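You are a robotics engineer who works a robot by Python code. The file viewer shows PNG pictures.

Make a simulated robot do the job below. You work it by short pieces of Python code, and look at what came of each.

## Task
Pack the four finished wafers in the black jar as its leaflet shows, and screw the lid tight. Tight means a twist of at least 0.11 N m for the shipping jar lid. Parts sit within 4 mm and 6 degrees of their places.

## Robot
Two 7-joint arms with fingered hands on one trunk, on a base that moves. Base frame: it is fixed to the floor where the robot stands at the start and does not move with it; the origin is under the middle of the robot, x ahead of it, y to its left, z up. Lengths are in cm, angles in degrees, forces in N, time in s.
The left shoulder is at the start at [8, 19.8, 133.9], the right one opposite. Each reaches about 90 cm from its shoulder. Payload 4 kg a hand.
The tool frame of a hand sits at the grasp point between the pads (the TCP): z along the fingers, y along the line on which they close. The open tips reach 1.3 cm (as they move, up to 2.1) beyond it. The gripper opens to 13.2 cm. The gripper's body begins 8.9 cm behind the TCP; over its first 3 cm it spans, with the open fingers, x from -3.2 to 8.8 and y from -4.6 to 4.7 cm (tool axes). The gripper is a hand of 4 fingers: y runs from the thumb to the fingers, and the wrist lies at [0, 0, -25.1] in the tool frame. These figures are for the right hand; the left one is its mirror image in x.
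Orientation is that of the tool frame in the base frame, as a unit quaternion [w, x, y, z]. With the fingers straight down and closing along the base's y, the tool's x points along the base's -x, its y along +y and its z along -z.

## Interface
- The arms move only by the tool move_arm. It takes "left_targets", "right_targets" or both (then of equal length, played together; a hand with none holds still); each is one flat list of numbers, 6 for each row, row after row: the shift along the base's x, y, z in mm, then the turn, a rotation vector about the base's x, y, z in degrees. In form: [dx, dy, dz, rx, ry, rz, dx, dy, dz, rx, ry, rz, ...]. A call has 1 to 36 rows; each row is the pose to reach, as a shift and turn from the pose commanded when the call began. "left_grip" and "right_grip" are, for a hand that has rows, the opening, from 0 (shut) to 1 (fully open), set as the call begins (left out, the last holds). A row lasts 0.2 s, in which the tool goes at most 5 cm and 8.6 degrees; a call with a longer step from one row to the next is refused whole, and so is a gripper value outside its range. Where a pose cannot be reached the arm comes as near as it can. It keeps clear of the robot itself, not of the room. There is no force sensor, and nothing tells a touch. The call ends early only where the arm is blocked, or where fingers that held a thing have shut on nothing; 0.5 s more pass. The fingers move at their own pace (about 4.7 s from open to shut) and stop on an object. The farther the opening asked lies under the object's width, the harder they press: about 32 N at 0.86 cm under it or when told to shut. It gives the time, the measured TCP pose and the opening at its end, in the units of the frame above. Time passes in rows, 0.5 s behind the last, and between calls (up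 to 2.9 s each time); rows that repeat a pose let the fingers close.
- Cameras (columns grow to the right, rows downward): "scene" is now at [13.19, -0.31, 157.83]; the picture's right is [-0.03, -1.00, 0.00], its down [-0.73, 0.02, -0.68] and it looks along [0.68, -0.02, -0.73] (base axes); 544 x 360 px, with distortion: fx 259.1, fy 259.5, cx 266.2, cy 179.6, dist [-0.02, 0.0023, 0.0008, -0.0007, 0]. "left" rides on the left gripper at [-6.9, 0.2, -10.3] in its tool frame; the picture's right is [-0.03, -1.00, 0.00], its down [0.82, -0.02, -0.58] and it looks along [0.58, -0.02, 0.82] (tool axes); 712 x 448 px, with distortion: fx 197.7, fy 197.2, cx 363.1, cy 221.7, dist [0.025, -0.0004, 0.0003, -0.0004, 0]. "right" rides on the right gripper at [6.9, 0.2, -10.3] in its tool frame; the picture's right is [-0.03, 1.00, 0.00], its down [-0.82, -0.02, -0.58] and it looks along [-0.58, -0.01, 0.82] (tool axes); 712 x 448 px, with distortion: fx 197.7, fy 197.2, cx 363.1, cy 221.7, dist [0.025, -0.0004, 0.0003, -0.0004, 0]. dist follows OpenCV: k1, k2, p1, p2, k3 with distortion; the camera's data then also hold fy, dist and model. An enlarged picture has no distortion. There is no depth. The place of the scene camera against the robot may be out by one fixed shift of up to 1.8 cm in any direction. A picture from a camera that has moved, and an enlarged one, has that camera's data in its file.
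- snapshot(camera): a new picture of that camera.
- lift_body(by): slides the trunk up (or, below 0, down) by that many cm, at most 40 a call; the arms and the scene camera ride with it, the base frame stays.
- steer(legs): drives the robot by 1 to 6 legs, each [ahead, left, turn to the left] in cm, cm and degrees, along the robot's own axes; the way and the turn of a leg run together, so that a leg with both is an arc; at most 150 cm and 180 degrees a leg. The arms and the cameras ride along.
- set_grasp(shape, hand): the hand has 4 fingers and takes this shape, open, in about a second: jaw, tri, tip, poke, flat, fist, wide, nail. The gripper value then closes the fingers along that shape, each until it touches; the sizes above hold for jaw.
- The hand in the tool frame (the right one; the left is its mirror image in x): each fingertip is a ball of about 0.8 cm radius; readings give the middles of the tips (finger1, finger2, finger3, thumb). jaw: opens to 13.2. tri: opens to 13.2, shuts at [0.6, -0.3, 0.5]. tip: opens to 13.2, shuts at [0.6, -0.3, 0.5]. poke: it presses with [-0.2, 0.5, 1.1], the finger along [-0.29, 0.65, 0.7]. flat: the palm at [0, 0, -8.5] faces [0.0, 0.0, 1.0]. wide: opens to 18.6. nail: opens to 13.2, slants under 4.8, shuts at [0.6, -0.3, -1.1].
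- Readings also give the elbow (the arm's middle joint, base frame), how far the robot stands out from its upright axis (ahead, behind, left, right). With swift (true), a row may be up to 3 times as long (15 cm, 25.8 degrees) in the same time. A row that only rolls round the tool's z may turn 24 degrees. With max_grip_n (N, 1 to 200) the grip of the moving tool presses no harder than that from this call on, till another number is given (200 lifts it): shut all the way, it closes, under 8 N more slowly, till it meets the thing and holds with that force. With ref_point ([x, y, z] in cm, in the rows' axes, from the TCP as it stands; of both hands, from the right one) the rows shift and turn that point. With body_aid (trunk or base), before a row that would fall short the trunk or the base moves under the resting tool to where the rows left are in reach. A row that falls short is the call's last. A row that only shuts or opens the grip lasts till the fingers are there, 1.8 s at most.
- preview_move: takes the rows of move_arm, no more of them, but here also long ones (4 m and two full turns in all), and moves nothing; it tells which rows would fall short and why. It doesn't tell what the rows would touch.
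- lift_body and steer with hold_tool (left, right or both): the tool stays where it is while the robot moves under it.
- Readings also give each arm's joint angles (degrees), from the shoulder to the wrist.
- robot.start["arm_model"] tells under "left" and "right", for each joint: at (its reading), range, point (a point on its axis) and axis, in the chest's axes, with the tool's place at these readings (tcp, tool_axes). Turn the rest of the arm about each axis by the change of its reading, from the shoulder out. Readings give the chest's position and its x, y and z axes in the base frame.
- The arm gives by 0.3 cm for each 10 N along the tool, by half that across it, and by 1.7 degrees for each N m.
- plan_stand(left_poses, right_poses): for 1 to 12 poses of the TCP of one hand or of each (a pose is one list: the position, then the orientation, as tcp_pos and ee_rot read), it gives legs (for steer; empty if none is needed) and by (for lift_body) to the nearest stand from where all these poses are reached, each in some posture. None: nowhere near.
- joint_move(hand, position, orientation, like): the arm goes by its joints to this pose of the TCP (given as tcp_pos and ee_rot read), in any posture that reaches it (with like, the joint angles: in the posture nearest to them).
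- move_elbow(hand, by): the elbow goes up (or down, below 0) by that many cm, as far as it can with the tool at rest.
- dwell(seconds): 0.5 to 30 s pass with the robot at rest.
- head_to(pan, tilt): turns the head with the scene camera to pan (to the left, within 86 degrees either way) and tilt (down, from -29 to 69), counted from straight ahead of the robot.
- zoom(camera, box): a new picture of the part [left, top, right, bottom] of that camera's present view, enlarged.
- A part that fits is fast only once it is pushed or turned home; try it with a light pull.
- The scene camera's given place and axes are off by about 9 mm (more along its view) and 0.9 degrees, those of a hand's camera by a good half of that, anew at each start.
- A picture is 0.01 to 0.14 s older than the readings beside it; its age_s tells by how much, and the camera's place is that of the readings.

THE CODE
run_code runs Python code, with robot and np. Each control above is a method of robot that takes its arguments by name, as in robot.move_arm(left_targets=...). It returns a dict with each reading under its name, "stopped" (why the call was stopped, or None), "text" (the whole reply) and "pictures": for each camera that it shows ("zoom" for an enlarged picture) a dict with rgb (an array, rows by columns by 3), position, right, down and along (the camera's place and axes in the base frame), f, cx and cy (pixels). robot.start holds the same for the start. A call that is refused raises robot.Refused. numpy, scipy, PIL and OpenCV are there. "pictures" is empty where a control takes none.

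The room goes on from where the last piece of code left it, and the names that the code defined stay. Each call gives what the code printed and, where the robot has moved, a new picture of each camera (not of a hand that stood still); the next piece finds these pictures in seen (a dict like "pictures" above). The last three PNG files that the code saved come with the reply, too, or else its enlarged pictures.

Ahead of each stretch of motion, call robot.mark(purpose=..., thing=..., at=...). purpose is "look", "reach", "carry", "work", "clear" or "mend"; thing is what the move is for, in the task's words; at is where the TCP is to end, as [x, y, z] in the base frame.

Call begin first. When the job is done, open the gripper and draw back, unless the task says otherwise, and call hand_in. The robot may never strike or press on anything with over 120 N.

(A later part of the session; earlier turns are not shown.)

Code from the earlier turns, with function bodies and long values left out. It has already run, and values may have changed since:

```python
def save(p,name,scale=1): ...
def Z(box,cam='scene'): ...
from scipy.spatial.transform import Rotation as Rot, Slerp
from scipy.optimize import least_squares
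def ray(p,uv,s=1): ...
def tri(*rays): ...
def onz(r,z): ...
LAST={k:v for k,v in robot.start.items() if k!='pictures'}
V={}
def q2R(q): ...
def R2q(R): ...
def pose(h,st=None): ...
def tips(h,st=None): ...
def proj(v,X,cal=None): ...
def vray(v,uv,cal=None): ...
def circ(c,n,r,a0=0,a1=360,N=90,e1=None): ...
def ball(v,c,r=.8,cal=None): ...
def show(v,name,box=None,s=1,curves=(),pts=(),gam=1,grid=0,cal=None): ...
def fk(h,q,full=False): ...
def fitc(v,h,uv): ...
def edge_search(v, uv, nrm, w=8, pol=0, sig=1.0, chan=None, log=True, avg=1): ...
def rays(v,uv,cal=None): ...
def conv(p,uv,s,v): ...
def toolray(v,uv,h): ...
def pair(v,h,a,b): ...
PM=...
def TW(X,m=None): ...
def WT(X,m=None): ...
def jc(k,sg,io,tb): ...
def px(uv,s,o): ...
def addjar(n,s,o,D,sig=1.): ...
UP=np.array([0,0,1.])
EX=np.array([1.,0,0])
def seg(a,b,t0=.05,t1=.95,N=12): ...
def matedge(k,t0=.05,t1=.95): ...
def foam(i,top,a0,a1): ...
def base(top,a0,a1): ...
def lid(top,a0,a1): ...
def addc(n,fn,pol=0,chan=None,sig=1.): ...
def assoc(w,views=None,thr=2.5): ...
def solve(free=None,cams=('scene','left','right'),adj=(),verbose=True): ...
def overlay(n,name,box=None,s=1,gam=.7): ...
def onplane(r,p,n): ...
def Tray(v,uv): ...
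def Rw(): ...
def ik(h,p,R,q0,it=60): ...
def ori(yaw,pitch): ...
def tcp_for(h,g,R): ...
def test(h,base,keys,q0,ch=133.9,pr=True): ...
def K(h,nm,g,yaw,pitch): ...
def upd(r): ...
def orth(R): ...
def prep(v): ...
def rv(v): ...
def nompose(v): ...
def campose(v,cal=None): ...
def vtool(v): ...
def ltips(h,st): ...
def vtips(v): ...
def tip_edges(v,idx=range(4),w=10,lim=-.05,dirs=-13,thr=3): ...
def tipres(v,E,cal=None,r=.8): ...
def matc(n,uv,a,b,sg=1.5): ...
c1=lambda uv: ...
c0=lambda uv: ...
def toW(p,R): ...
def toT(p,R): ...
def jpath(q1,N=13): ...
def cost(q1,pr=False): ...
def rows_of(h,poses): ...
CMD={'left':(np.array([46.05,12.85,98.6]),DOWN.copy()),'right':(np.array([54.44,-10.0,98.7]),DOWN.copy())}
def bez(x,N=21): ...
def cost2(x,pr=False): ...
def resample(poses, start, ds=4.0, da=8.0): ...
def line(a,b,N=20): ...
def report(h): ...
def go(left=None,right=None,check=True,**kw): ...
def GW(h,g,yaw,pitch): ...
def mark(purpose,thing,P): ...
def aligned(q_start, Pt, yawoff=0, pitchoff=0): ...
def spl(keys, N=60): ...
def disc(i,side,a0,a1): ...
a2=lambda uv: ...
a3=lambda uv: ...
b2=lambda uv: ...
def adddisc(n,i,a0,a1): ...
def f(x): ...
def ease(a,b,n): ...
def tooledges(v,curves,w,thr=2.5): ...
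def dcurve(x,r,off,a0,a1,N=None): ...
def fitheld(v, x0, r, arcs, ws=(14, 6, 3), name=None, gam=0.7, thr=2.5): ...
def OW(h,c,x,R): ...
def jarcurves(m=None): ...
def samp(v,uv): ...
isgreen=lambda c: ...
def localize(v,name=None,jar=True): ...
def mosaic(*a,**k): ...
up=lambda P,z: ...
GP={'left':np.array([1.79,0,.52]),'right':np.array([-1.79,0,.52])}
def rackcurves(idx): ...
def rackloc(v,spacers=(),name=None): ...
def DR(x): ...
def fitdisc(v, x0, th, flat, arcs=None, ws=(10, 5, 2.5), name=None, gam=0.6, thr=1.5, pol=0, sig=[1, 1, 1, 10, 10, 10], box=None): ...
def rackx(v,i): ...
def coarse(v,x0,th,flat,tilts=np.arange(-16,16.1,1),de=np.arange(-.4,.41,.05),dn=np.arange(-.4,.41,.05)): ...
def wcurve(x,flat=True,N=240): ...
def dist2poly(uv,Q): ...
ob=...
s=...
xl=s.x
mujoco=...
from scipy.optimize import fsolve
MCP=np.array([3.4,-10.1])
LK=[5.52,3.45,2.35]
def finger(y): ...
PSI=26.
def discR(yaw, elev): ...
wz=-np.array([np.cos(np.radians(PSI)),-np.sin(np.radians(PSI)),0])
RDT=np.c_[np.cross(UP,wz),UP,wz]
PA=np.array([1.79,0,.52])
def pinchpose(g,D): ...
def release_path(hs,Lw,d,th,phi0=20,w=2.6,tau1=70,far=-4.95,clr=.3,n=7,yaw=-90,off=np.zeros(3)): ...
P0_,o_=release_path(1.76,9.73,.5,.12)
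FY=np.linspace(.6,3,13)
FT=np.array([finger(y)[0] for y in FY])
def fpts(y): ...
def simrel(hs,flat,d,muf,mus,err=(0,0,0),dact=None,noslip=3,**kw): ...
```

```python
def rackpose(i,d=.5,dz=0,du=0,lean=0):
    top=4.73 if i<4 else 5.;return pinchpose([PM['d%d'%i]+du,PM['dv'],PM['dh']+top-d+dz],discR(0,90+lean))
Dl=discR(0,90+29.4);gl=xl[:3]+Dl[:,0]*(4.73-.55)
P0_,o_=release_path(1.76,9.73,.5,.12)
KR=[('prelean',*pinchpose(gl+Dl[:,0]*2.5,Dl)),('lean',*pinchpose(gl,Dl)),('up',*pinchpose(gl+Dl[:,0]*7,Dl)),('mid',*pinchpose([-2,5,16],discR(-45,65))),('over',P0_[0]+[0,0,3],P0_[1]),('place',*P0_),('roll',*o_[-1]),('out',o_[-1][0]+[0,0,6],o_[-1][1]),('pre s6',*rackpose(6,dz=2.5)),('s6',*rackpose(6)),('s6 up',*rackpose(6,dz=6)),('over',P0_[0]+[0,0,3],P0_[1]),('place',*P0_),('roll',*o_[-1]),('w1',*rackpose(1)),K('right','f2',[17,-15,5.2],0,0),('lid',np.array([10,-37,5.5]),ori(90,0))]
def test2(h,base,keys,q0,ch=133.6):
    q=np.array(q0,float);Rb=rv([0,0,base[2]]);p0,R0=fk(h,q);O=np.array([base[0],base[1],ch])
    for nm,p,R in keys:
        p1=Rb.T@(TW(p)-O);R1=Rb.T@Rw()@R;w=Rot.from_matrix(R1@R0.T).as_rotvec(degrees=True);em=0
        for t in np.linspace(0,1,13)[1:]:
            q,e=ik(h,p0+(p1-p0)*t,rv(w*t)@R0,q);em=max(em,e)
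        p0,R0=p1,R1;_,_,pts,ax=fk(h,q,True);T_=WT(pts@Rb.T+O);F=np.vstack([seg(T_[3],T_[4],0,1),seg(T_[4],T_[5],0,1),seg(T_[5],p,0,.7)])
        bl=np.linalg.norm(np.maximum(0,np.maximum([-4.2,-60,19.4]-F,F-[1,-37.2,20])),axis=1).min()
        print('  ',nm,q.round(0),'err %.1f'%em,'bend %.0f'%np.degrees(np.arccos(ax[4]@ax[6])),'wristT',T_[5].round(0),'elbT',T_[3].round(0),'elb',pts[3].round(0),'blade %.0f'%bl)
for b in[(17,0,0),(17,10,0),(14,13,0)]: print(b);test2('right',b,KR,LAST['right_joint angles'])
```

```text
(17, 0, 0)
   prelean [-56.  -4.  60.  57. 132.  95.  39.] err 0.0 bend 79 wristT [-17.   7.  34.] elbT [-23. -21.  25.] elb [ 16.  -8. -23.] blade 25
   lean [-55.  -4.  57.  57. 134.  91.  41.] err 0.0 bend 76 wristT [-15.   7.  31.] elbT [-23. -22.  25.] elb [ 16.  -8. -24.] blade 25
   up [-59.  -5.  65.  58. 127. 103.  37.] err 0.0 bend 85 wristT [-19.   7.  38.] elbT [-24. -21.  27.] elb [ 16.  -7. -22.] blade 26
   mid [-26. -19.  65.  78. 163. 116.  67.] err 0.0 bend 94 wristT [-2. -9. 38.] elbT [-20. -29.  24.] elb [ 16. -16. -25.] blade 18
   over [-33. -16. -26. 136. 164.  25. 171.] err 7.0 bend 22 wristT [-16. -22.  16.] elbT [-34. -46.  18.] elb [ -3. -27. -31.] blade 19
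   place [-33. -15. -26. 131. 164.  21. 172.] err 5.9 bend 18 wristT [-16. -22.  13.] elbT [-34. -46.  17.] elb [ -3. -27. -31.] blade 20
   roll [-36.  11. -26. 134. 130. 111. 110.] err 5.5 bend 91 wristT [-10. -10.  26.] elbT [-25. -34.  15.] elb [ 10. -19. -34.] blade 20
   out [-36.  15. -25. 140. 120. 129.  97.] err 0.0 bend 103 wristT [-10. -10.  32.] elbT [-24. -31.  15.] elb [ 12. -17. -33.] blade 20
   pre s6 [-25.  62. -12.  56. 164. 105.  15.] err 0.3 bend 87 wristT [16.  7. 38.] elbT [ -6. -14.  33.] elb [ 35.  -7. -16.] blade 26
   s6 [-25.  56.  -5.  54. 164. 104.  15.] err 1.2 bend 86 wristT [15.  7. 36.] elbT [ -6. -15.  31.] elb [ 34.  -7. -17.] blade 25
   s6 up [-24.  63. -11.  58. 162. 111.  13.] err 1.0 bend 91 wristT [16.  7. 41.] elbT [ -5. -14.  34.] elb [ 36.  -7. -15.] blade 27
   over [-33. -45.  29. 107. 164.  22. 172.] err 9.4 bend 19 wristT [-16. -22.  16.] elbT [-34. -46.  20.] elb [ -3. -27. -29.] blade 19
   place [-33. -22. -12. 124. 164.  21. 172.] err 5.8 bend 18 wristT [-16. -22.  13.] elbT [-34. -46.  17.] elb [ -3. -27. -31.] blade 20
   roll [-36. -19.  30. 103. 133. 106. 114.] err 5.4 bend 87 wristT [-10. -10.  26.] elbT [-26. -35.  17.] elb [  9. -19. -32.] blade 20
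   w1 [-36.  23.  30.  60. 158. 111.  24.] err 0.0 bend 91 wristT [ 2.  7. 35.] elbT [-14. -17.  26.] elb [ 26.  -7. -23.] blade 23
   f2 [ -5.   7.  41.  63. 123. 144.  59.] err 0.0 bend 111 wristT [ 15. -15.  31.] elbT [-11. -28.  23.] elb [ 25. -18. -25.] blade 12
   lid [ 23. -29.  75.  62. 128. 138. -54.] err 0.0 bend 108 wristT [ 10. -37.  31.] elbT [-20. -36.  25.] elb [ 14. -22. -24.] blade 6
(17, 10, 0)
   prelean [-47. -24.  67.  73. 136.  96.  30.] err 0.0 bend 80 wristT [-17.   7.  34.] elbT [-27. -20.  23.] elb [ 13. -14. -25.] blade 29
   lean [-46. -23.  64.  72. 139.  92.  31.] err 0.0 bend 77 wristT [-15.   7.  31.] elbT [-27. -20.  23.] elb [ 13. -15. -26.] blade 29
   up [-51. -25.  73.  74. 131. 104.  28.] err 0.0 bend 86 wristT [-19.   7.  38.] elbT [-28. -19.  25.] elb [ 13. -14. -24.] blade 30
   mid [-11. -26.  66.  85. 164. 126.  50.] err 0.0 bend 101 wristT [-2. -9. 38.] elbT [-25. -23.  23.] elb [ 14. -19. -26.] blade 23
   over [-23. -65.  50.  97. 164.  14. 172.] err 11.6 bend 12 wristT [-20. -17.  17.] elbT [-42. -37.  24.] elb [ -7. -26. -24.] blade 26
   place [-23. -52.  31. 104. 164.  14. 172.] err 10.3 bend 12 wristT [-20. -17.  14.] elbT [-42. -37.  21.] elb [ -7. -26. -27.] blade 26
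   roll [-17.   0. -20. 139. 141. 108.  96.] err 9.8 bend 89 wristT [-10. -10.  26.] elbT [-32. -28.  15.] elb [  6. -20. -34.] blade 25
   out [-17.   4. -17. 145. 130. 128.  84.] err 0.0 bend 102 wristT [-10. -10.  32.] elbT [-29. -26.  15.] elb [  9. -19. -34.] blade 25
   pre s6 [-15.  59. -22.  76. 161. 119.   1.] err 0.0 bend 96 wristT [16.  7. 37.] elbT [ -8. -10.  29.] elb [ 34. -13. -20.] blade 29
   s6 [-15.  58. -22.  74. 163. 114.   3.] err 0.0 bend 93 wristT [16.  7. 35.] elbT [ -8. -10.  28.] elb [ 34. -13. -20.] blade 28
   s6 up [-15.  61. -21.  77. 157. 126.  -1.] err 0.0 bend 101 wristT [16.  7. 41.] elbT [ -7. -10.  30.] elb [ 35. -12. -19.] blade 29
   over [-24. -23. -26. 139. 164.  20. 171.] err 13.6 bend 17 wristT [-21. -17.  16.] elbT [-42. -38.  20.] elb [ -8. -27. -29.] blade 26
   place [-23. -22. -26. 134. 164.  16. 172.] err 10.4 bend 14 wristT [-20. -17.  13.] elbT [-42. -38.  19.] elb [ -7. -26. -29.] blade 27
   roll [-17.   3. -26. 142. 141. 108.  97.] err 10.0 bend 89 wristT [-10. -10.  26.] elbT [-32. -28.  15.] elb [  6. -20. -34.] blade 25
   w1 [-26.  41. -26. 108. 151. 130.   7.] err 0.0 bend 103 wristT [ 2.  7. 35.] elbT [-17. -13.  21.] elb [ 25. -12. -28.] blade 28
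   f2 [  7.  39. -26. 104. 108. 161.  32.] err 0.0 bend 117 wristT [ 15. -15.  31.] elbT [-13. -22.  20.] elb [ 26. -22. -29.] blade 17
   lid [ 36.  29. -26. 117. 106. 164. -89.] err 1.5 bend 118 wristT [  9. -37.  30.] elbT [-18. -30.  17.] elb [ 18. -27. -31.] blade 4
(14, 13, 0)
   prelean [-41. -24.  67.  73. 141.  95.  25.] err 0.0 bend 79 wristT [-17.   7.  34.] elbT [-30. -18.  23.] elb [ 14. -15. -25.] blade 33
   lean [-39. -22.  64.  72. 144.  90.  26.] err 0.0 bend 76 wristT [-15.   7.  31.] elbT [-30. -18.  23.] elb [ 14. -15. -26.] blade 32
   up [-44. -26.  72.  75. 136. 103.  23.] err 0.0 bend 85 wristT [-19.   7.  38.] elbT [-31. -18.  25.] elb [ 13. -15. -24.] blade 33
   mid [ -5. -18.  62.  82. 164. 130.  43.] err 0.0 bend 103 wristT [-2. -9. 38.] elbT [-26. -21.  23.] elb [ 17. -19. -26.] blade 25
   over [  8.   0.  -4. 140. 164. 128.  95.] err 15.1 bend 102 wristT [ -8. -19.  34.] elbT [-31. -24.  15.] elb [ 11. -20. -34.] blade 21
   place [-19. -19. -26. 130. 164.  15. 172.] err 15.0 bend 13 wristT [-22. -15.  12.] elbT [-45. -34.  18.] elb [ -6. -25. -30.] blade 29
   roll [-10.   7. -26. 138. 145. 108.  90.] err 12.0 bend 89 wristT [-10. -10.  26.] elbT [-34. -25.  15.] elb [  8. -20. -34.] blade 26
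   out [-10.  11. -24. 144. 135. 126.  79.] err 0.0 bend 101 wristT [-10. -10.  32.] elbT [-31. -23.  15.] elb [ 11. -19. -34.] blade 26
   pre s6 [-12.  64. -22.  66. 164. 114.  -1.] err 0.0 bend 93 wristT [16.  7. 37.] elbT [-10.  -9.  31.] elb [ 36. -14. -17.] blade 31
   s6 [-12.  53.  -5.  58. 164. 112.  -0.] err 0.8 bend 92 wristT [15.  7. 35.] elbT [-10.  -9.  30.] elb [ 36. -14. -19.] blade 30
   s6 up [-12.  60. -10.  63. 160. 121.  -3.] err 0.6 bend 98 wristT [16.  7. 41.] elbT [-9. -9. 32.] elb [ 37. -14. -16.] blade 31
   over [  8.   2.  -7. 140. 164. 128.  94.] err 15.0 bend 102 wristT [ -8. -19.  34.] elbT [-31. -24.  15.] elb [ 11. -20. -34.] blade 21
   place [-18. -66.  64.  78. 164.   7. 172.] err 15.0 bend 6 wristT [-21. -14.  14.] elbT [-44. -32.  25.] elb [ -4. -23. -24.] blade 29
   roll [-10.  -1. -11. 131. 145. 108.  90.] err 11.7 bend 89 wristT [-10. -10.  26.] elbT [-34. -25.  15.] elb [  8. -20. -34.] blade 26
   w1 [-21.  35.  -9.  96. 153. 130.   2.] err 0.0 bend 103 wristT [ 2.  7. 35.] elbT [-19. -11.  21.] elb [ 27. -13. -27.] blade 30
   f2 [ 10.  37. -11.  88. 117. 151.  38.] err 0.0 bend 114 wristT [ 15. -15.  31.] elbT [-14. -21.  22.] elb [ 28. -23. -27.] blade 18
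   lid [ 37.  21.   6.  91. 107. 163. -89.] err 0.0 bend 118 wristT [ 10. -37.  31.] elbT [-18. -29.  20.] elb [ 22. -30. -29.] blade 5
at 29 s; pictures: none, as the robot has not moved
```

```python
FL=np.diag([-1.,-1,1])
KL2=[(n,p,R@FL) for n,p,R in KR[:-2]]
for b in[(17,0,0),(15,-8,0)]: print('left',b);test2('left',b,KL2,LAST['left_joint angles'])
for b in[(17,0,0),(13,4,0)]:
    for q7 in(140,-200):
        pw_,Rw_=toW(*KR[0][1:]);q,e=ik('right',pw_-[b[0],b[1],133.6],Rw_,[-56,-4,60,57,10,-95,q7]);print('right',b,q,e)
        if e<.1: test2('right',b,KR,q)
```

```text
elb [ 33.  13. -16.] blade 44
   s6 up [ -15.   35.   43.   31.   21. -131.   34.] err 0.0 bend 104 wristT [16.  7. 41.] elbT [-14.   4.  35.] elb [ 34.  13. -14.] blade 45
   over [ -62.   -7.   45.   51.  -25. -129.  -29.] err 0.0 bend 103 wristT [-10. -26.  16.] elbT [-32.  -6.  21.] elb [ 13.  10. -28.] blade 13
   place [ -62.   -5.   41.   47.  -26. -126.  -25.] err 0.0 bend 101 wristT [-10. -26.  13.] elbT [-32.  -6.  20.] elb [ 13.  10. -28.] blade 14
   roll [ -41.  -30.   58.   79.   10. -105.  -43.] err 0.0 bend 87 wristT [-10. -10.  26.] elbT [-38.   0.  21.] elb [ 10.  18. -28.] blade 28
   w1 [ -13.  -10.   70.   52.   23. -134.   33.] err 0.0 bend 106 wristT [ 2.  7. 35.] elbT [-27.   3.  27.] elb [ 21.  17. -22.] blade 44
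left (15, -8, 0)
   prelean [  11.  -28.   45.  109.   26. -107.    6.] err 0.0 bend 88 wristT [-17.   7.  34.] elbT [-39.  -7.  19.] elb [  8.  20. -30.] blade 45
   lean [  10.  -27.   42.  107.   23. -102.    6.] err 0.0 bend 85 wristT [-15.   7.  31.] elbT [-39.  -7.  18.] elb [  8.  20. -30.] blade 44
   up [  14.  -31.   51.  113.   32. -116.    8.] err 0.0 bend 94 wristT [-19.   7.  38.] elbT [-39.  -7.  20.] elb [  8.  20. -29.] blade 45
   mid [ -24.  -14.   60.   77.   29. -159.    0.] err 0.0 bend 117 wristT [-2. -9. 38.] elbT [-29.  -8.  23.] elb [ 18.  15. -25.] blade 32
   over [ -53.  -12.   29.   78.  -32. -119.  -44.] err 0.0 bend 96 wristT [-10. -26.  16.] elbT [-36. -10.  17.] elb [ 11.  16. -31.] blade 13
   place [ -53.  -10.   27.   73.  -33. -116.  -40.] err 0.0 bend 95 wristT [-10. -26.  13.] elbT [-35. -10.  17.] elb [ 11.  16. -32.] blade 14
   roll [ -27.  -25.   40.   98.   16. -106.  -57.] err 0.0 bend 87 wristT [-10. -10.  26.] elbT [-39.  -7.  18.] elb [  8.  19. -30.] blade 28
   out [ -27.  -26.   48.  100.   23. -119.  -53.] err 0.0 bend 96 wristT [-10. -10.  32.] elbT [-37.  -7.  19.] elb [ 10.  19. -29.] blade 30
   pre s6 [  -6.   36.   33.   36.   16. -121.   22.] err 0.0 bend 98 wristT [16.  7. 37.] elbT [-14.  -0.  33.] elb [ 35.  17. -16.] blade 40
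   s6 [  -6.   36.   30.   36.   14. -117.   21.] err 0.0 bend 95 wristT [16.  7. 35.] elbT [-14.  -0.  32.] elb [ 35.  17. -17.] blade 40
   s6 up [  -6.   38.   36.   36.   19. -127.   23.] err 0.0 bend 101 wristT [16.  7. 41.] elbT [-13.  -0.  34.] elb [ 35.  17. -15.] blade 41
   over [ -53.  -17.   41.   69.  -33. -117.  -42.] err 0.0 bend 95 wristT [-10. -26.  16.] elbT [-35. -10.  19.] elb [ 11.  16. -30.] blade 13
   place [ -53.  -15.   38.   65.  -34. -115.  -39.] err 0.0 bend 94 wristT [-10. -26.  13.] elbT [-35. -10.  18.] elb [ 11.  16. -30.] blade 14
   roll [ -27.  -32.   52.   89.   14. -101.  -58.] err 0.0 bend 84 wristT [-10. -10.  26.] elbT [-39.  -7.  20.] elb [  8.  20. -29.] blade 28
   w1 [  -2.   -5.   62.   56.   22. -129.   20.] err 0.0 bend 103 wristT [ 2.  7. 35.] elbT [-26.  -2.  26.] elb [ 22.  19. -23.] blade 41
right (17, 0, 0) [-43.361 -27.194  95.      2.     60.428  -5.612 172.   ] 16.85640294846423
right (17, 0, 0) [-56.159  -5.566  62.608  54.488   8.245 -93.731 -83.496] 0.010735087514240457
   prelean [-56.  -6.  63.  54.   8. -94. -83.] err 0.0 bend 78 wristT [-17.   7.  34.] elbT [-23. -22.  26.] elb [ 16.  -8. -23.] blade 25
   lean [-55.  -5.  60.  54.   7. -89. -86.] err 0.0 bend 75 wristT [-15.   7.  31.] elbT [-23. -22.  25.] elb [ 16.  -8. -23.] blade 25
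   up [ -59.   -6.   67.   55.   10. -101.  -80.] err 0.0 bend 84 wristT [-19.   7.  38.] elbT [-24. -21.  27.] elb [ 16.  -7. -22.] blade 26
   mid [ -26.  -29.   84.   62.   55. -106.  -44.] err 0.0 bend 88 wristT [-2. -9. 38.] elbT [-21. -30.  27.] elb [ 15. -16. -21.] blade 19
   over [ -9. -55.  52.  88.  75. -41. -69.] err 0.0 bend 35 wristT [-10. -26.  16.] elbT [-36. -41.  22.] elb [ -3. -21. -27.] blade 13
   place [ -9. -51.  47.  85.  79. -39. -76.] err 0.0 bend 34 wristT [-10. -26.  13.] elbT [-35. -41.  21.] elb [ -2. -21. -28.] blade 14
   roll [-36. -50.  86.  61.  10. -83.  -4.] err 0.0 bend 70 wristT [-10. -10.  26.] elbT [-27. -36.  26.] elb [  8. -20. -22.] blade 20
   out [-36. -53.  94.  64.  14. -93.  -2.] err 0.0 bend 78 wristT [-10. -10.  32.] elbT [-26. -36.  28.] elb [  8. -20. -20.] blade 21
   pre s6 [ -24.   48.   34.   13.   45.  -91. -109.] err 0.0 bend 76 wristT [16.  7. 37.] elbT [ -6. -15.  39.] elb [ 35.  -7. -10.] blade 29
   s6 [ -24.   49.   30.   13.   44.  -87. -112.] err 0.0 bend 73 wristT [16.  7. 35.] elbT [ -6. -14.  38.] elb [ 35.  -7. -11.] blade 29
   s6 up [ -24.   49.   38.   11.   47.  -95. -106.] err 0.0 bend 79 wristT [16.  7. 41.] elbT [ -6. -15.  40.] elb [35. -7. -8.] blade 30
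   over [ -9. -65.  71.  73.  83. -38. -81.] err 0.0 bend 33 wristT [-10. -26.  16.] elbT [-35. -41.  25.] elb [ -2. -21. -23.] blade 13
   place [ -9. -60.  66.  71.  87. -37. -87.] err 0.0 bend 32 wristT [-10. -26.  13.] elbT [-35. -40.  24.] elb [ -1. -21. -25.] blade 14
   roll [-36. -54.  94.  54.   8. -79.  -5.] err 0.0 bend 67 wristT [-10. -10.  26.] elbT [-27. -36.  28.] elb [  8. -20. -20.] blade 20
   w1 [-36.  13.  67.  19.  42. -93. -96.] err 0.0 bend 78 wristT [ 2.  7. 35.] elbT [-15. -18.  33.] elb [ 25.  -8. -16.] blade 25
   f2 [  -5.   -4.   88.    8.   36. -112.  -27.] err 0.0 bend 92 wristT [ 15. -15.  31.] elbT [-12. -29.  34.] elb [ 24. -18. -15.] blade 16
   lid [  23.  -37.   93.   45.   44. -125. -138.] err 0.0 bend 100 wristT [ 10. -37.  31.] elbT [-21. -36.  29.] elb [ 13. -22. -20.] blade 8
right (13, 4, 0) [-35.62  -25.537  95.      2.     59.119 -13.198 172.   ] 15.861587226410395
right (13, 4, 0) [-48.807  -7.476  63.449  56.014  11.573 -91.595 -91.172] 0.0032429426290317234
   prelean [-49.  -7.  63.  56.  12. -92. -91.] err 0.0 bend 77 wristT [-17.   7.  34.] elbT [-27. -21.  26.] elb [ 17.  -9. -23.] blade 29
   lean [-47.  -7.  61.  55.  11. -87. -93.] err 0.0 bend 73 wristT [-15.   7.  31.] elbT [-27. -21.  25.] elb [ 17. -10. -24.] blade 28
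   up [-52.  -8.  68.  57.  14. -99. -87.] err 0.0 bend 83 wristT [-19.   7.  38.] elbT [-27. -20.  27.] elb [ 17.  -9. -22.] blade 30
   mid [ -18.  -24.   84.   55.   60. -108.  -50.] err 0.0 bend 89 wristT [-2. -9. 38.] elbT [-24. -27.  28.] elb [ 17. -17. -21.] blade 22
   over [  3. -51.  59.  77.  83. -53. -73.] err 0.0 bend 45 wristT [-10. -26.  16.] elbT [-38. -36.  22.] elb [  1. -19. -27.] blade 13
   place [  3. -47.  55.  74.  86. -51. -79.] err 0.0 bend 44 wristT [-10. -26.  13.] elbT [-38. -35.  21.] elb [  1. -19. -28.] blade 14
   roll [-26. -46.  86.  58.  14. -81. -16.] err 0.0 bend 68 wristT [-10. -10.  26.] elbT [-31. -32.  26.] elb [  9. -19. -22.] blade 23
   out [-26. -49.  93.  61.  18. -91. -13.] err 0.0 bend 76 wristT [-10. -10.  32.] elbT [-31. -32.  28.] elb [  9. -19. -20.] blade 24
   pre s6 [ -20.   63.   16.   10.   46.  -87. -117.] err 0.0 bend 73 wristT [16.  7. 37.] elbT [ -7. -13.  41.] elb [38. -9. -7.] blade 33
   s6 [ -20.   65.    9.   12.   45.  -83. -120.] err 0.0 bend 70 wristT [16.  7. 35.] elbT [ -7. -12.  40.] elb [38. -9. -8.] blade 32
   s6 up [ -20.   62.   22.    9.   47.  -91. -114.] err 0.0 bend 76 wristT [16.  7. 41.] elbT [ -7. -13.  43.] elb [38. -9. -6.] blade 34
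   over [  3. -66.  90.  50.  93. -49. -90.] err 0.0 bend 42 wristT [-10. -26.  16.] elbT [-37. -35.  28.] elb [  3. -20. -21.] blade 13
   place [  3. -60.  84.  47.  97. -49. -95.] err 0.0 bend 42 wristT [-10. -26.  13.] elbT [-36. -35.  26.] elb [  3. -20. -22.] blade 14
   roll [-26. -51.  95.  49.  12. -76. -17.] err 0.4 bend 64 wristT [-10. -10.  26.] elbT [-31. -32.  28.] elb [  9. -19. -20.] blade 23
   w1 [ -30.   17.   65.   16.   45.  -94. -102.] err 0.0 bend 78 wristT [ 2.  7. 35.] elbT [-18. -16.  34.] elb [ 27.  -9. -15.] blade 28
   f2 [  -0.   10.   77.    2.   35. -109.  -34.] err 0.0 bend 89 wristT [ 15. -15.  31.] elbT [-13. -26.  35.] elb [ 28. -20. -14.] blade 18
   lid [  26.  -21.   90.   28.   41. -121. -144.] err 0.0 bend 98 wristT [ 10. -37.  31.] elbT [-21. -34.  30.] elb [ 18. -25. -18.] blade 9
at 29 s; pictures: none, as the robot has not moved
```

```python
RDL=RDT@FL;PAL=np.array([-1.79,0,.52])
def LP(g,D): R=D@RDL;return toW(np.array(g,float)-R@PAL,R)
FY=np.linspace(.6,7.4,35);FT=np.array([finger(y)[0] for y in FY])
def handpts(y,h='left'):
    F=fpts(y);out=[]
    for sx in(-1,1):
        for sy in(-1,1):
            for i,(r0_,r1_) in enumerate(((1.3,1.15),(1.15,.98),(.93,.8))):
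                for t in np.linspace(0,1,9): q=F[i]*(1-t)+F[i+1]*t;out.append([sx*1.79,sy*q[0],q[1],r0_*(1-t)+r1_*t])
    s=-1 if h=='left' else 1
    out+=[[x,y_,z,1.5] for x in(-2,0,2) for y_ in(-3.2,0,3.2) for z in(-10,-12.5)]+[[s*x,0,z,1.9] for x in(5,7.2) for z in(-10.6,-12.4)]+[[0,0,z,r] for z,r in((-16,4.2),(-20,5),(-25,6.5))]
    return np.array(out)
INR=set(range(7));STK=1.76
def d_disc(X,c,D,th,flat):
    Y=(X-c)@D;rr=np.hypot(Y[:,0],Y[:,1])-5
    if flat: rr=np.maximum(rr,Y[:,0]-4.73)
    zz=np.abs(Y[:,2])-th/2;return np.hypot(np.maximum(rr,0),np.maximum(zz,0))+np.minimum(np.maximum(rr,zz),0)
def d_cyl(X,c,r,top): a=np.hypot(X[:,0]-c[0],X[:,1]-c[1])-r;b=X[:,2]-top;return np.hypot(np.maximum(a,0),np.maximum(b,0))+np.minimum(np.maximum(a,b),0)
def d_box(X,lo,hi): return np.linalg.norm(np.maximum(0,np.maximum(np.array(lo)-X,X-np.array(hi))),axis=1)
def d_wall(X):
    r=np.hypot(X[:,0]-PM['ju'],X[:,1]-PM['jv']);a=np.abs((np.degrees(np.arctan2(X[:,1]-PM['jv'],X[:,0]-PM['ju']))%90)-45);da=np.radians(np.maximum(a-PM['al'],0))
    return np.sqrt(np.maximum(np.abs(r*np.cos(da)-5.34)-.18,0)**2+(r*np.sin(da))**2+np.maximum(X[:,2]-4.1,0)**2)
def dists(X,skip=None):
    D={'table':X[:,2]-.1,'wall':d_wall(X),'flange':d_cyl(X,(0,0),6.4,.76),'stack':d_cyl(X,(0,0),5,STK),'ped':d_cyl(X,(17.5,0),2.2,4.4),'foam2':d_cyl(X,(17.5,-15),5,5.4),'pins':d_box(X,[-7,-44,0],[-1,-29,7]),'blade':d_box(X,[-4.2,-60,19.3],[1,-37.1,20.2]),'lid':d_cyl(X,(10,-37),6.3,6.2),'leaflet':(27.3+X[:,2]*.62-X[:,0])*.85}
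    D['rail']=np.min([np.sqrt((X[:,1]-17-s*a)**2+(X[:,2]-b)**2+np.maximum(np.abs(X[:,0]-7.5)-10.8,0)**2)-r for s in(-1,1) for a,b,r in((5.21,5.43,.7),(2.7,1.95,.55))],0)
    for i in INR:
        if i!=skip: D['d%d'%i]=d_disc(X,xl[:3],Dl,.12,True) if i==0 else d_disc(X,np.array([PM['d%d'%i],PM['dv'],PM['dh']]),discR(0,90),.12 if i<4 else .3,i<4)
    return D
def clear(path,ys,held=None,skip=None,h='left',lim=2.,start=None,sub=3):
    ys=np.broadcast_to(ys,len(path));best={};prev=start or CMD[h]
    for k,(P_,y) in enumerate(zip(path,ys)):
        Hh=handpts(y,h)
        for p,R in line(prev,P_,sub):
            sets=[('hand',WT(p+Hh[:,:3]@R.T),Hh[:,3])]+([('held',WT(p+held@R.T),0)] if held is not None else [])
            for nm,X,r in sets:
                for o,dd in dists(X,skip).items():
                    m=float((dd-r).min())
                    if m<best.get((nm,o),(lim,))[0]: best[nm,o]=(round(m,2),k)
        prev=P_
    print('clearance',sorted([(v,k) for k,v in best.items()]))
def ysched(y0,y1,n): t=np.arange(1,n+1)*.2;return y0+np.sign(y1-y0)*np.minimum(abs(y1-y0),1.4*t)
gl=xl[:3]+Dl[:,0]*(4.73-.5)
pre=LP(gl+Dl[:,0]*2.0,Dl);C0=CMD['left']
mid=line(up(C0,5.5),up(pre,2.5),2)[0]
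Pp=[up(C0,1.2),up(C0,3.2)]+resample(spl([up(C0,3.2),line(up(C0,5.5),up(pre,2.5),8)[0],up(mid,.8),line(up(C0,5.5),LP(gl+Dl[:,0]*3.6,Dl),8)[6],pre]),up(C0,3.2),3,7)
print(len(Pp));clear(Pp,ysched(5.28,1.5,len(Pp)))
parkR=toW(np.array([17.,-33,15]),ori(-10,12));PR=ease(CMD['right'],parkR,10);clear(PR,6.45,h='right',lim=6)
test2('right',(17,0,0),[('park',*toT(*parkR))],LAST['right_joint angles'])
seq=[LP(gl,Dl),LP(gl+Dl[:,0]*3,Dl),LP([-3,12,17],discR(-10,105)),LP([0,3,16],discR(-65,80)),LP([0,-3,11],discR(-90,45)),LP([0,-3.7,8],discR(-90,20)),LP([0,-3.7,4.9],discR(-90,20)),LP([0,-3.5,3.5],discR(-90,76)),LP([0,-3.5,10],discR(-80,80)),LP([15.85,17,13.5],discR(0,90)),LP([15.85,17,11],discR(0,90)),LP([15.85,12,18],discR(0,90)),LP([6,3,17],discR(-65,80)),LP([0,-3.7,8],discR(-90,20))]
n=len(Pp)+len(seq)
print(robot.preview_move(left_targets=rows_of('left',Pp+seq),right_targets=rows_of('right',PR+[PR[-1]]*(n-len(PR))))['text'])
```

```text
code51:7: RuntimeWarning: The iteration is not making good progress, as measured by the 
 improvement from the last five Jacobian evaluations.
  a=fsolve(lambda a:pts(a)[-1]-[y,.52],[10,18]);return pts(a),a[0]-1.95*a[1]
18
clearance [((0.67, 0), ('hand', 'd0'))]
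clearance [((3.11, 0), ('hand', 'foam2')), ((4.79, 4), ('hand', 'lid'))]
   park [ 16. -21.  80.  61. 123. 139.  51.] err 0.0 bend 108 wristT [ 12. -32.  40.] elbT [-16. -35.  27.] elb [ 18. -23. -21.] blade 10
left hand would fall short: row 23, 24, 25, 26, 27, 28 (row 23: joint 7 at its end (1 is at the shoulder); short by 3.5 cm and 123.0 degrees; another posture of the arm reaches the last pose; with body_aid the robot looks for a place from which the rows are in reach)
left fingertips at the last pose, as now bent (base frame): [[60.5, -0.9, 88.1], [63.0, -3.5, 88.6], [64.3, -0.1, 98.6], [61.8, 2.5, 98.0]]
right fingertips at the last pose, as now bent (base frame): [[68.4, -26.6, 99.0], [71.4, -28.4, 99.7], [64.8, -39.4, 99.7], [61.8, -37.5, 99.0]]
at 29 s; pictures: scene
```

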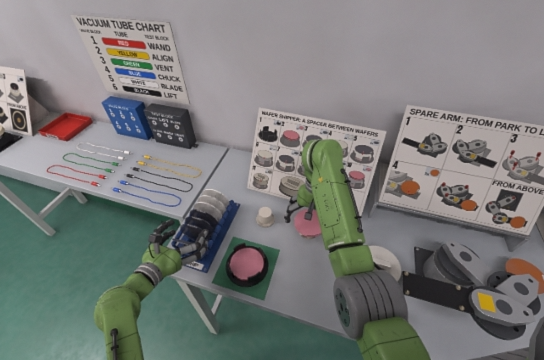

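```python
def rows_of(h,poses):
    p0,R0=CMD[h];out=[];wp=np.zeros(3)
    for p,R in poses:
        w=Rot.from_matrix(R@R0.T).as_rotvec(degrees=True);a=np.linalg.norm(w)
        if a>1e-6: w=min([w*(a+360*k)/a for k in(-2,-1,0,1)],key=lambda x:np.linalg.norm(x-wp))
        wp=w;out+=[float(x) for x in np.r_[(p-p0)*10,w]]
    return out
print(robot.preview_move(left_targets=rows_of('left',Pp+seq),right_targets=rows_of('right',PR+[PR[-1]]*(n-len(PR))))['text'])
print([WT(p).round(1).tolist() for p,R in Pp])
test2('left',(17,0,0),[('',*toT(*P_)) for P_ in Pp[3::4]+seq],LAST['left_joint angles'])
```

```text
every row is in reach
left fingertips at the last pose, as now bent (base frame): [[60.5, -0.9, 88.1], [63.0, -3.5, 88.6], [64.3, -0.1, 98.6], [61.8, 2.5, 98.0]]
right fingertips at the last pose, as now bent (base frame): [[68.4, -26.6, 99.0], [71.4, -28.4, 99.7], [64.8, -39.4, 99.7], [61.8, -37.5, 99.0]]
[[-0.8, 17.0, 12.2], [-0.8, 17.0, 14.2], [-1.1, 17.1, 15.4], [-1.3, 17.2, 16.4], [-1.6, 17.2, 17.1], [-1.8, 17.3, 17.4], [-2.1, 17.4, 17.5], [-2.4, 17.5, 17.4], [-2.7, 17.6, 17.3], [-3.1, 17.7, 17.1], [-3.5, 17.8, 16.9], [-4.0, 17.8, 16.7], [-4.5, 17.9, 16.5], [-5.0, 18.0, 16.1], [-5.3, 18.1, 15.7], [-5.5, 18.2, 15.1], [-5.5, 18.3, 14.4], [-5.4, 18.3, 13.5]]
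    [ 23. -41.  46. 108.  66. -77.  54.] err 0.0 bend 65 wristT [-24.  18.  28.] elbT [-45.  -3.  19.] elb [  2.  17. -29.] blade 53
    [ 19. -39.  53. 109.  58. -96.  51.] err 0.0 bend 80 wristT [-22.  17.  33.] elbT [-43.  -1.  20.] elb [  5.  19. -29.] blade 53
    [  11.  -38.   54.  111.   46. -107.   42.] err 0.0 bend 89 wristT [-20.  14.  36.] elbT [-42.   0.  20.] elb [  6.  19. -28.] blade 52
    [  -0.  -36.   51.  113.   28. -111.   29.] err 0.0 bend 91 wristT [-18.  10.  35.] elbT [-43.   0.  20.] elb [  6.  20. -29.] blade 50
    [  -7.  -33.   44.  109.   15. -106.   22.] err 0.0 bend 87 wristT [-15.   7.  31.] elbT [-43.   1.  19.] elb [  6.  20. -30.] blade 47
    [  -6.  -35.   48.  113.   18. -111.   22.] err 0.0 bend 91 wristT [-17.   7.  34.] elbT [-43.   1.  19.] elb [  6.  20. -29.] blade 48
    [ -16.  -28.   64.   96.   32. -141.   31.] err 0.0 bend 109 wristT [-11.   4.  40.] elbT [-36.   2.  22.] elb [ 13.  18. -26.] blade 45
    [ -31.  -17.   58.   90.   35. -147.  -11.] err 0.0 bend 112 wristT [-7. -5. 39.] elbT [-32.  -0.  22.] elb [ 15.  15. -26.] blade 37
    [ -55.  -10.   37.   87.   -4. -132.  -37.] err 0.0 bend 105 wristT [-10. -20.  28.] elbT [-34.  -3.  19.] elb [ 13.  13. -30.] blade 20
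    [ -62.    0.   25.   67.  -24. -131.  -32.] err 0.0 bend 104 wristT [-10. -26.  16.] elbT [-33.  -6.  18.] elb [ 13.  10. -30.] blade 13
    [ -62.    2.   22.   63.  -25. -128.  -28.] err 0.0 bend 102 wristT [-10. -26.  13.] elbT [-32.  -6.  18.] elb [ 13.  10. -31.] blade 14
    [ -40.  -19.   37.   95.   16. -112.  -43.] err 0.0 bend 92 wristT [-10.  -9.  27.] elbT [-38.   0.  18.] elb [ 10.  18. -31.] blade 29
    [ -39.  -18.   47.   94.   26. -129.  -26.] err 0.0 bend 103 wristT [-9. -9. 33.] elbT [-35.  -1.  20.] elb [ 13.  16. -29.] blade 30
    [ -15.   35.   33.   39.   20. -129.   33.] err 0.0 bend 103 wristT [16.  7. 37.] elbT [-14.   4.  32.] elb [ 34.  13. -17.] blade 44
    [ -15.   35.   30.   39.   17. -124.   32.] err 0.0 bend 100 wristT [16.  7. 35.] elbT [-14.   4.  31.] elb [ 33.  13. -18.] blade 43
    [ -20.   35.   40.   37.   26. -140.   43.] err 0.0 bend 109 wristT [16.  2. 42.] elbT [-14.   2.  34.] elb [ 33.  11. -15.] blade 42
    [ -30.   -3.   54.   79.   33. -143.  -15.] err 0.0 bend 110 wristT [-1. -5. 40.] elbT [-27.  -1.  24.] elb [ 20.  13. -25.] blade 37
    [ -62.   -0.   27.   66.  -24. -131.  -31.] err 0.0 bend 104 wristT [-10. -26.  16.] elbT [-33.  -6.  18.] elb [ 13.  10. -30.] blade 13
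at 29 s; pictures: scene
```

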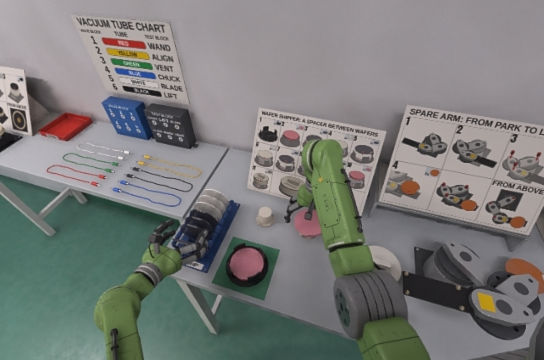

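```python
parkR=toW(np.array([17.,-32,15.5]),ori(-10,12));PR=ease(CMD['right'],parkR,10)
mark('mend','first wafer',LP(gl,Dl))
go(left=Pp,right=PR,left_grip=1.4/13.2,max_grip_n=20)
V['l12']=mosaic('left',[170,60,600,380],3)
V['s4']=mosaic('scene',[145,195,300,305],5)
print(WT(np.array(LAST['right_elbow'])))
show(V['l12'],'a.png',gam=.6,curves=[TW(wcurve(xl,N=80)),np.vstack([ball(V['l12'],c) for c in vtips(V['l12'])])]);show(V['s4'],'b.png',s=1.6,gam=.6);
```

```text
left t 32.8 tcpT [-5.32 18.48 13.53] err [ 0.05  0.14 -0.01] [-0.45 -0.21 -0.04] w 1.45 q [-6.2, -35.1, 48.9, 110.9, 17.7, -109.5, 21.9] chest [16.95, -0.02, 133.18] 
   tips [[-1.81, 1.49, 0.52], [1.79, 1.53, 0.47], [1.73, -1.44, 0.48], [-1.8, -1.45, 0.5]]
right t 32.8 tcpT [ 16.97 -32.07  15.39] err [-0.03 -0.07 -0.11] [ 0.1   0.2  -0.15] w 11.14 q [14.4, -20.7, 82.3, 59.0, 122.1, 140.5, 50.9] chest [16.95, -0.02, 133.18] 
   tips [[1.75, 6.48, 0.5], [-1.84, 6.41, 0.45], [-1.76, -6.46, 0.41], [1.85, -6.36, 0.46]]
["left joints allow a turn about the tool's z of: [190.0, -150.0]", "right joints allow a turn about the tool's z of: [140.0, -230.0]"]
[-16.121 -34.569  27.609]
at 33 s; pictures: scene, right, left, a.png, b.png
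```

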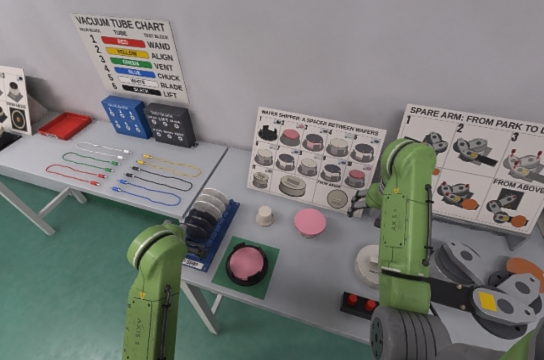

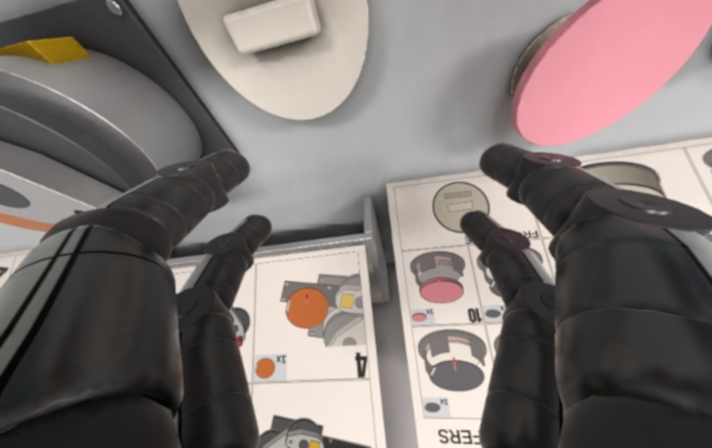

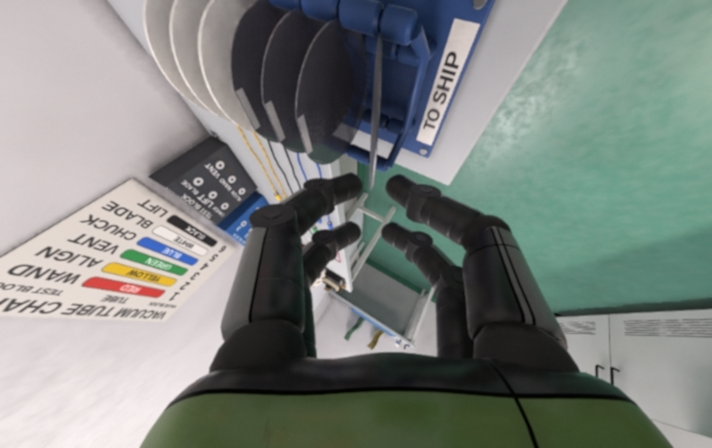

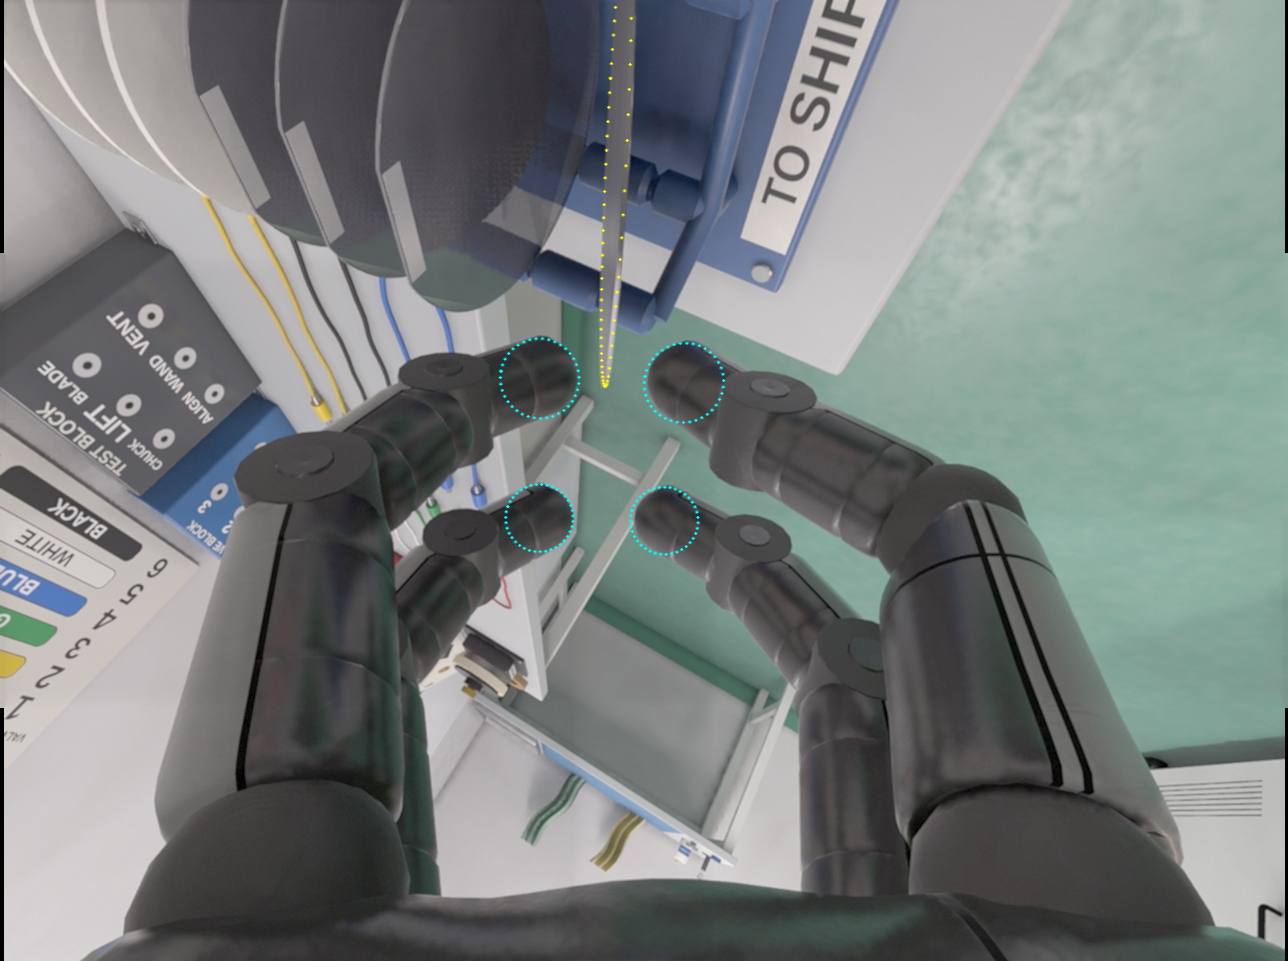

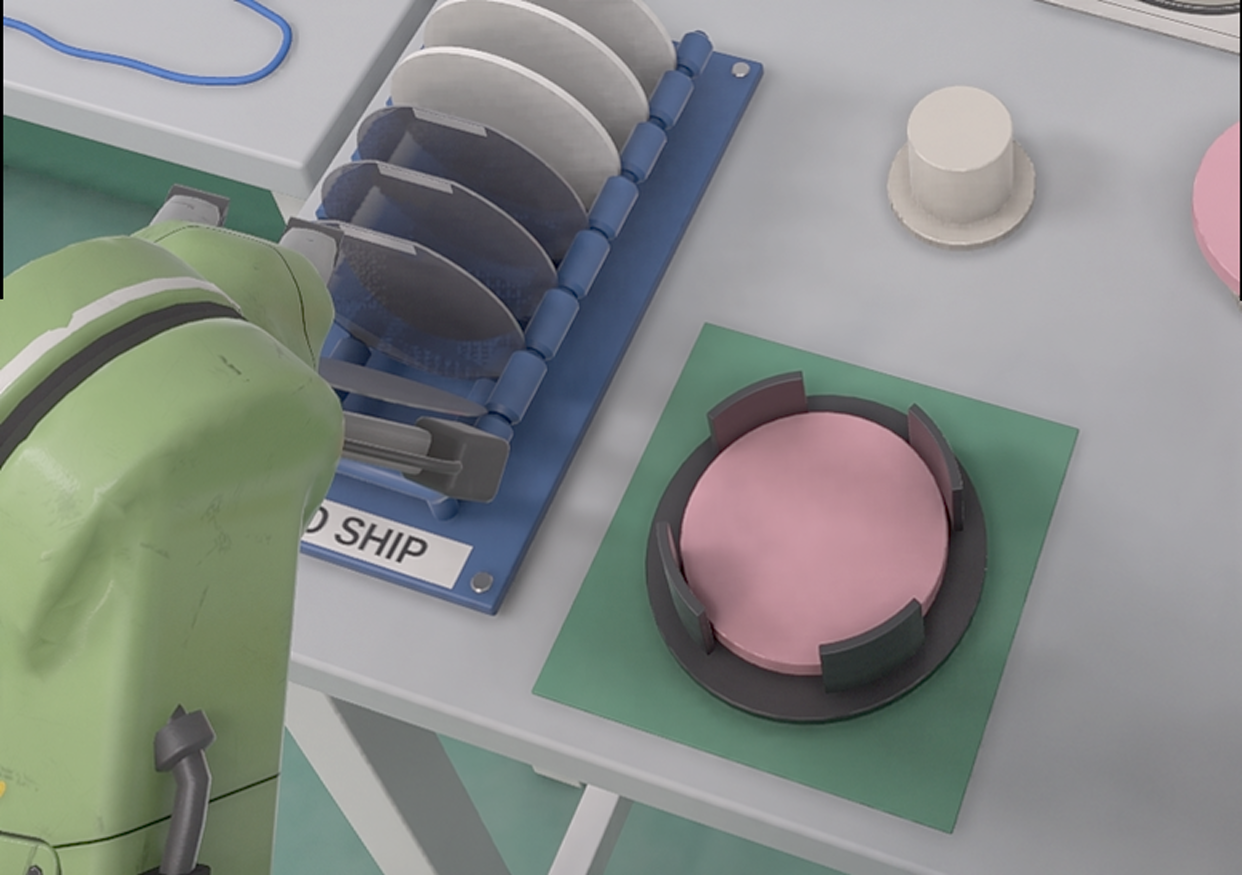

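```python
print('DIP',pair(V['l12'],'left',(444,367),(459,530)),pair(V['l12'],'left',(769,387),(754,534)),fpts(1.48))
o,d=toolray(V['l12'],(304,459),'left');print('PIP',o+d*(-2.9-o[0])/d[0])
V['l13']=mosaic('left',[140,0,520,215],4);rackloc(V['l13'],[4,5])
show(V['l13'],'a.png',gam=.6,grid=50,curves=[TW(wcurve(xl,N=60))]+[TW(wcurve(np.array([PM['d%d'%i],PM['dv'],PM['dh'],0,0,0]),i<4,60)) for i in(1,3,5)]);
```

```text
DIP (array([-2.845,  3.026, -1.226]), [0.03, 0.03]) (array([-2.204, -3.159, -0.34 ]), [0.2, 0.2]) [[  3.4   -10.1  ]
 [  3.964  -4.609]
 [  2.953  -1.311]
 [  1.48    0.52 ]]
PIP [-2.9    4.229 -4.258]
rackloc n [0, 0, 0, 0, 20, 8, 20, 8, 12, 13] med 0.19 adj [-0.01 -0.15  0.03  0.14  0.02  0.02] err vs cmd [ 0.08 -0.06  0.01] [-0.3  -0.17 -0.06] grip pt [-5.44 20.12 13.82]
at 33 s; pictures: a.png
```

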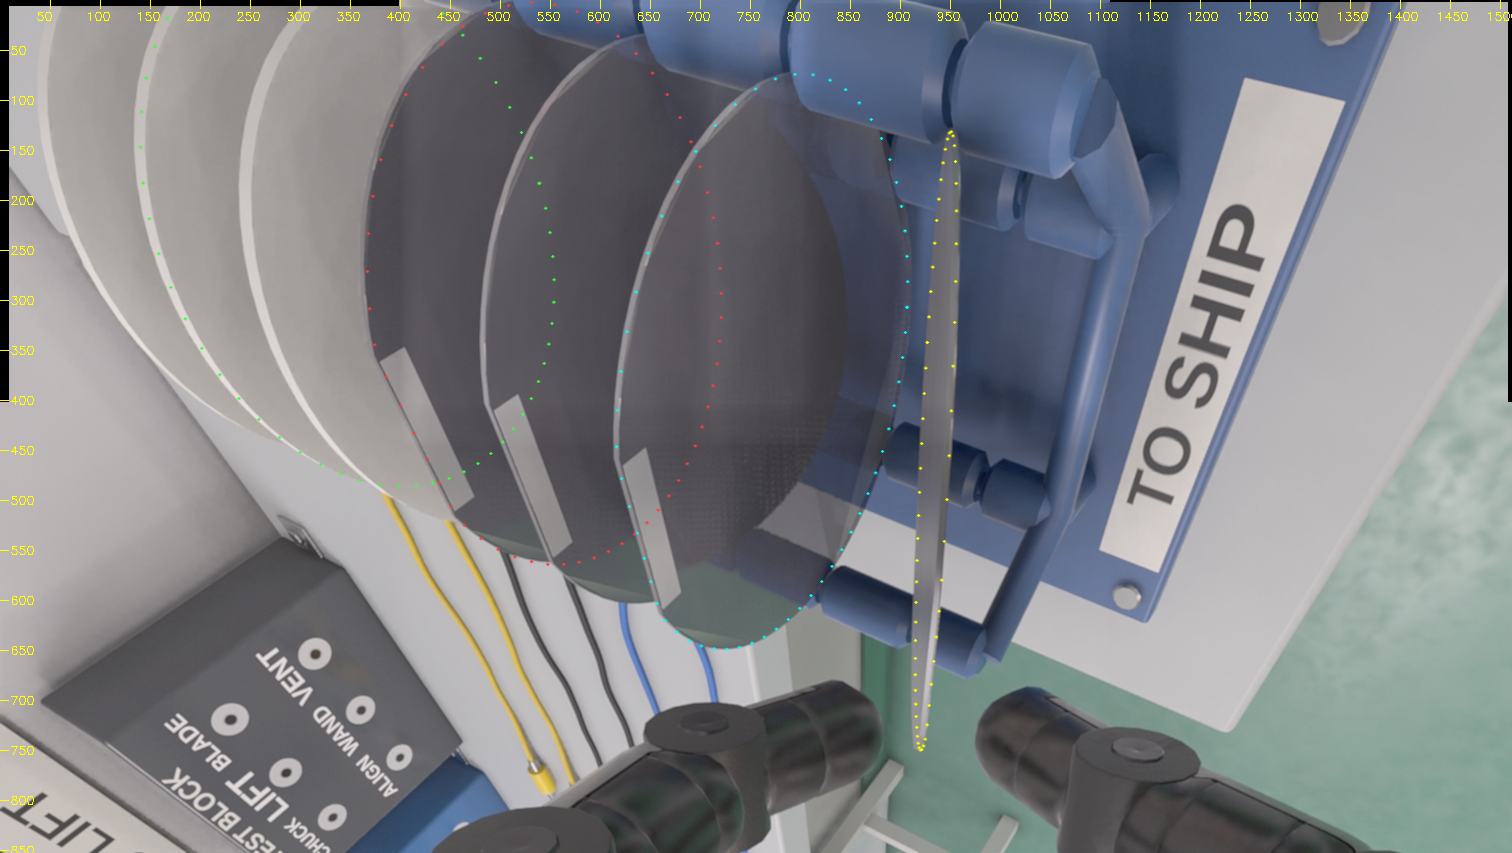

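```python
GP['left']=PAL
CMD['left']=vtool(V['l13'])
gl=xl[:3]+Dl[:,0]*(4.73-.6)+Dl[:,2]*.03
Pg=LP(gl,Dl)
go(left=ease(CMD['left'],Pg,3))
go(left=[Pg]*4,left_grip=0,max_grip_n=20)
V['l14']=mosaic('left',[250,0,520,260],4);rackloc(V['l14'])
show(V['l14'],'a.png',gam=.6,grid=50,curves=[TW(wcurve(xl,N=60)),np.vstack([ball(V['l14'],c) for c in vtips(V['l14'])])]);print(gl)
```

```text
left t 34.4 tcpT [-4.52 18.63 11.72] err [-0.15  0.28  0.02] [ 0.06 -0.05 -0.14] w 1.45 q [-6.7, -33.3, 46.5, 108.3, 15.1, -105.6, 21.0] chest [16.94, -0.02, 133.17] 
   tips [[-1.81, 1.49, 0.52], [1.79, 1.53, 0.47], [1.73, -1.44, 0.48], [-1.8, -1.45, 0.5]]
["left joints allow a turn about the tool's z of: [190.0, -150.0]"]
left t 35.9 tcpT [-4.52 18.63 11.72] err [-0.15  0.28  0.02] [ 0.06 -0.05 -0.14] w 0.02 q [-6.7, -33.3, 46.4, 108.4, 15.0, -105.6, 21.0] chest [16.95, -0.02, 133.17] 
   tips [[-1.79, 0.46, 0.51], [1.77, 0.47, 0.41], [1.81, -0.4, 0.42], [-1.82, -0.61, 0.44]]
["left joints allow a turn about the tool's z of: [190.0, -150.0]"]
rackloc n [0, 0, 0, 0, 20, 8, 20, 0] med 0.03 adj [ 0.07 -0.12 -0.05 -0.01 -0.   -0.03] err vs cmd [-0.04  0.23 -0.08] [ 0.03  0.03 -0.12] grip pt [-3.79 17.19 10.52]
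[-3.746 16.964 10.606]
at 36 s; pictures: scene, left, a.png
```

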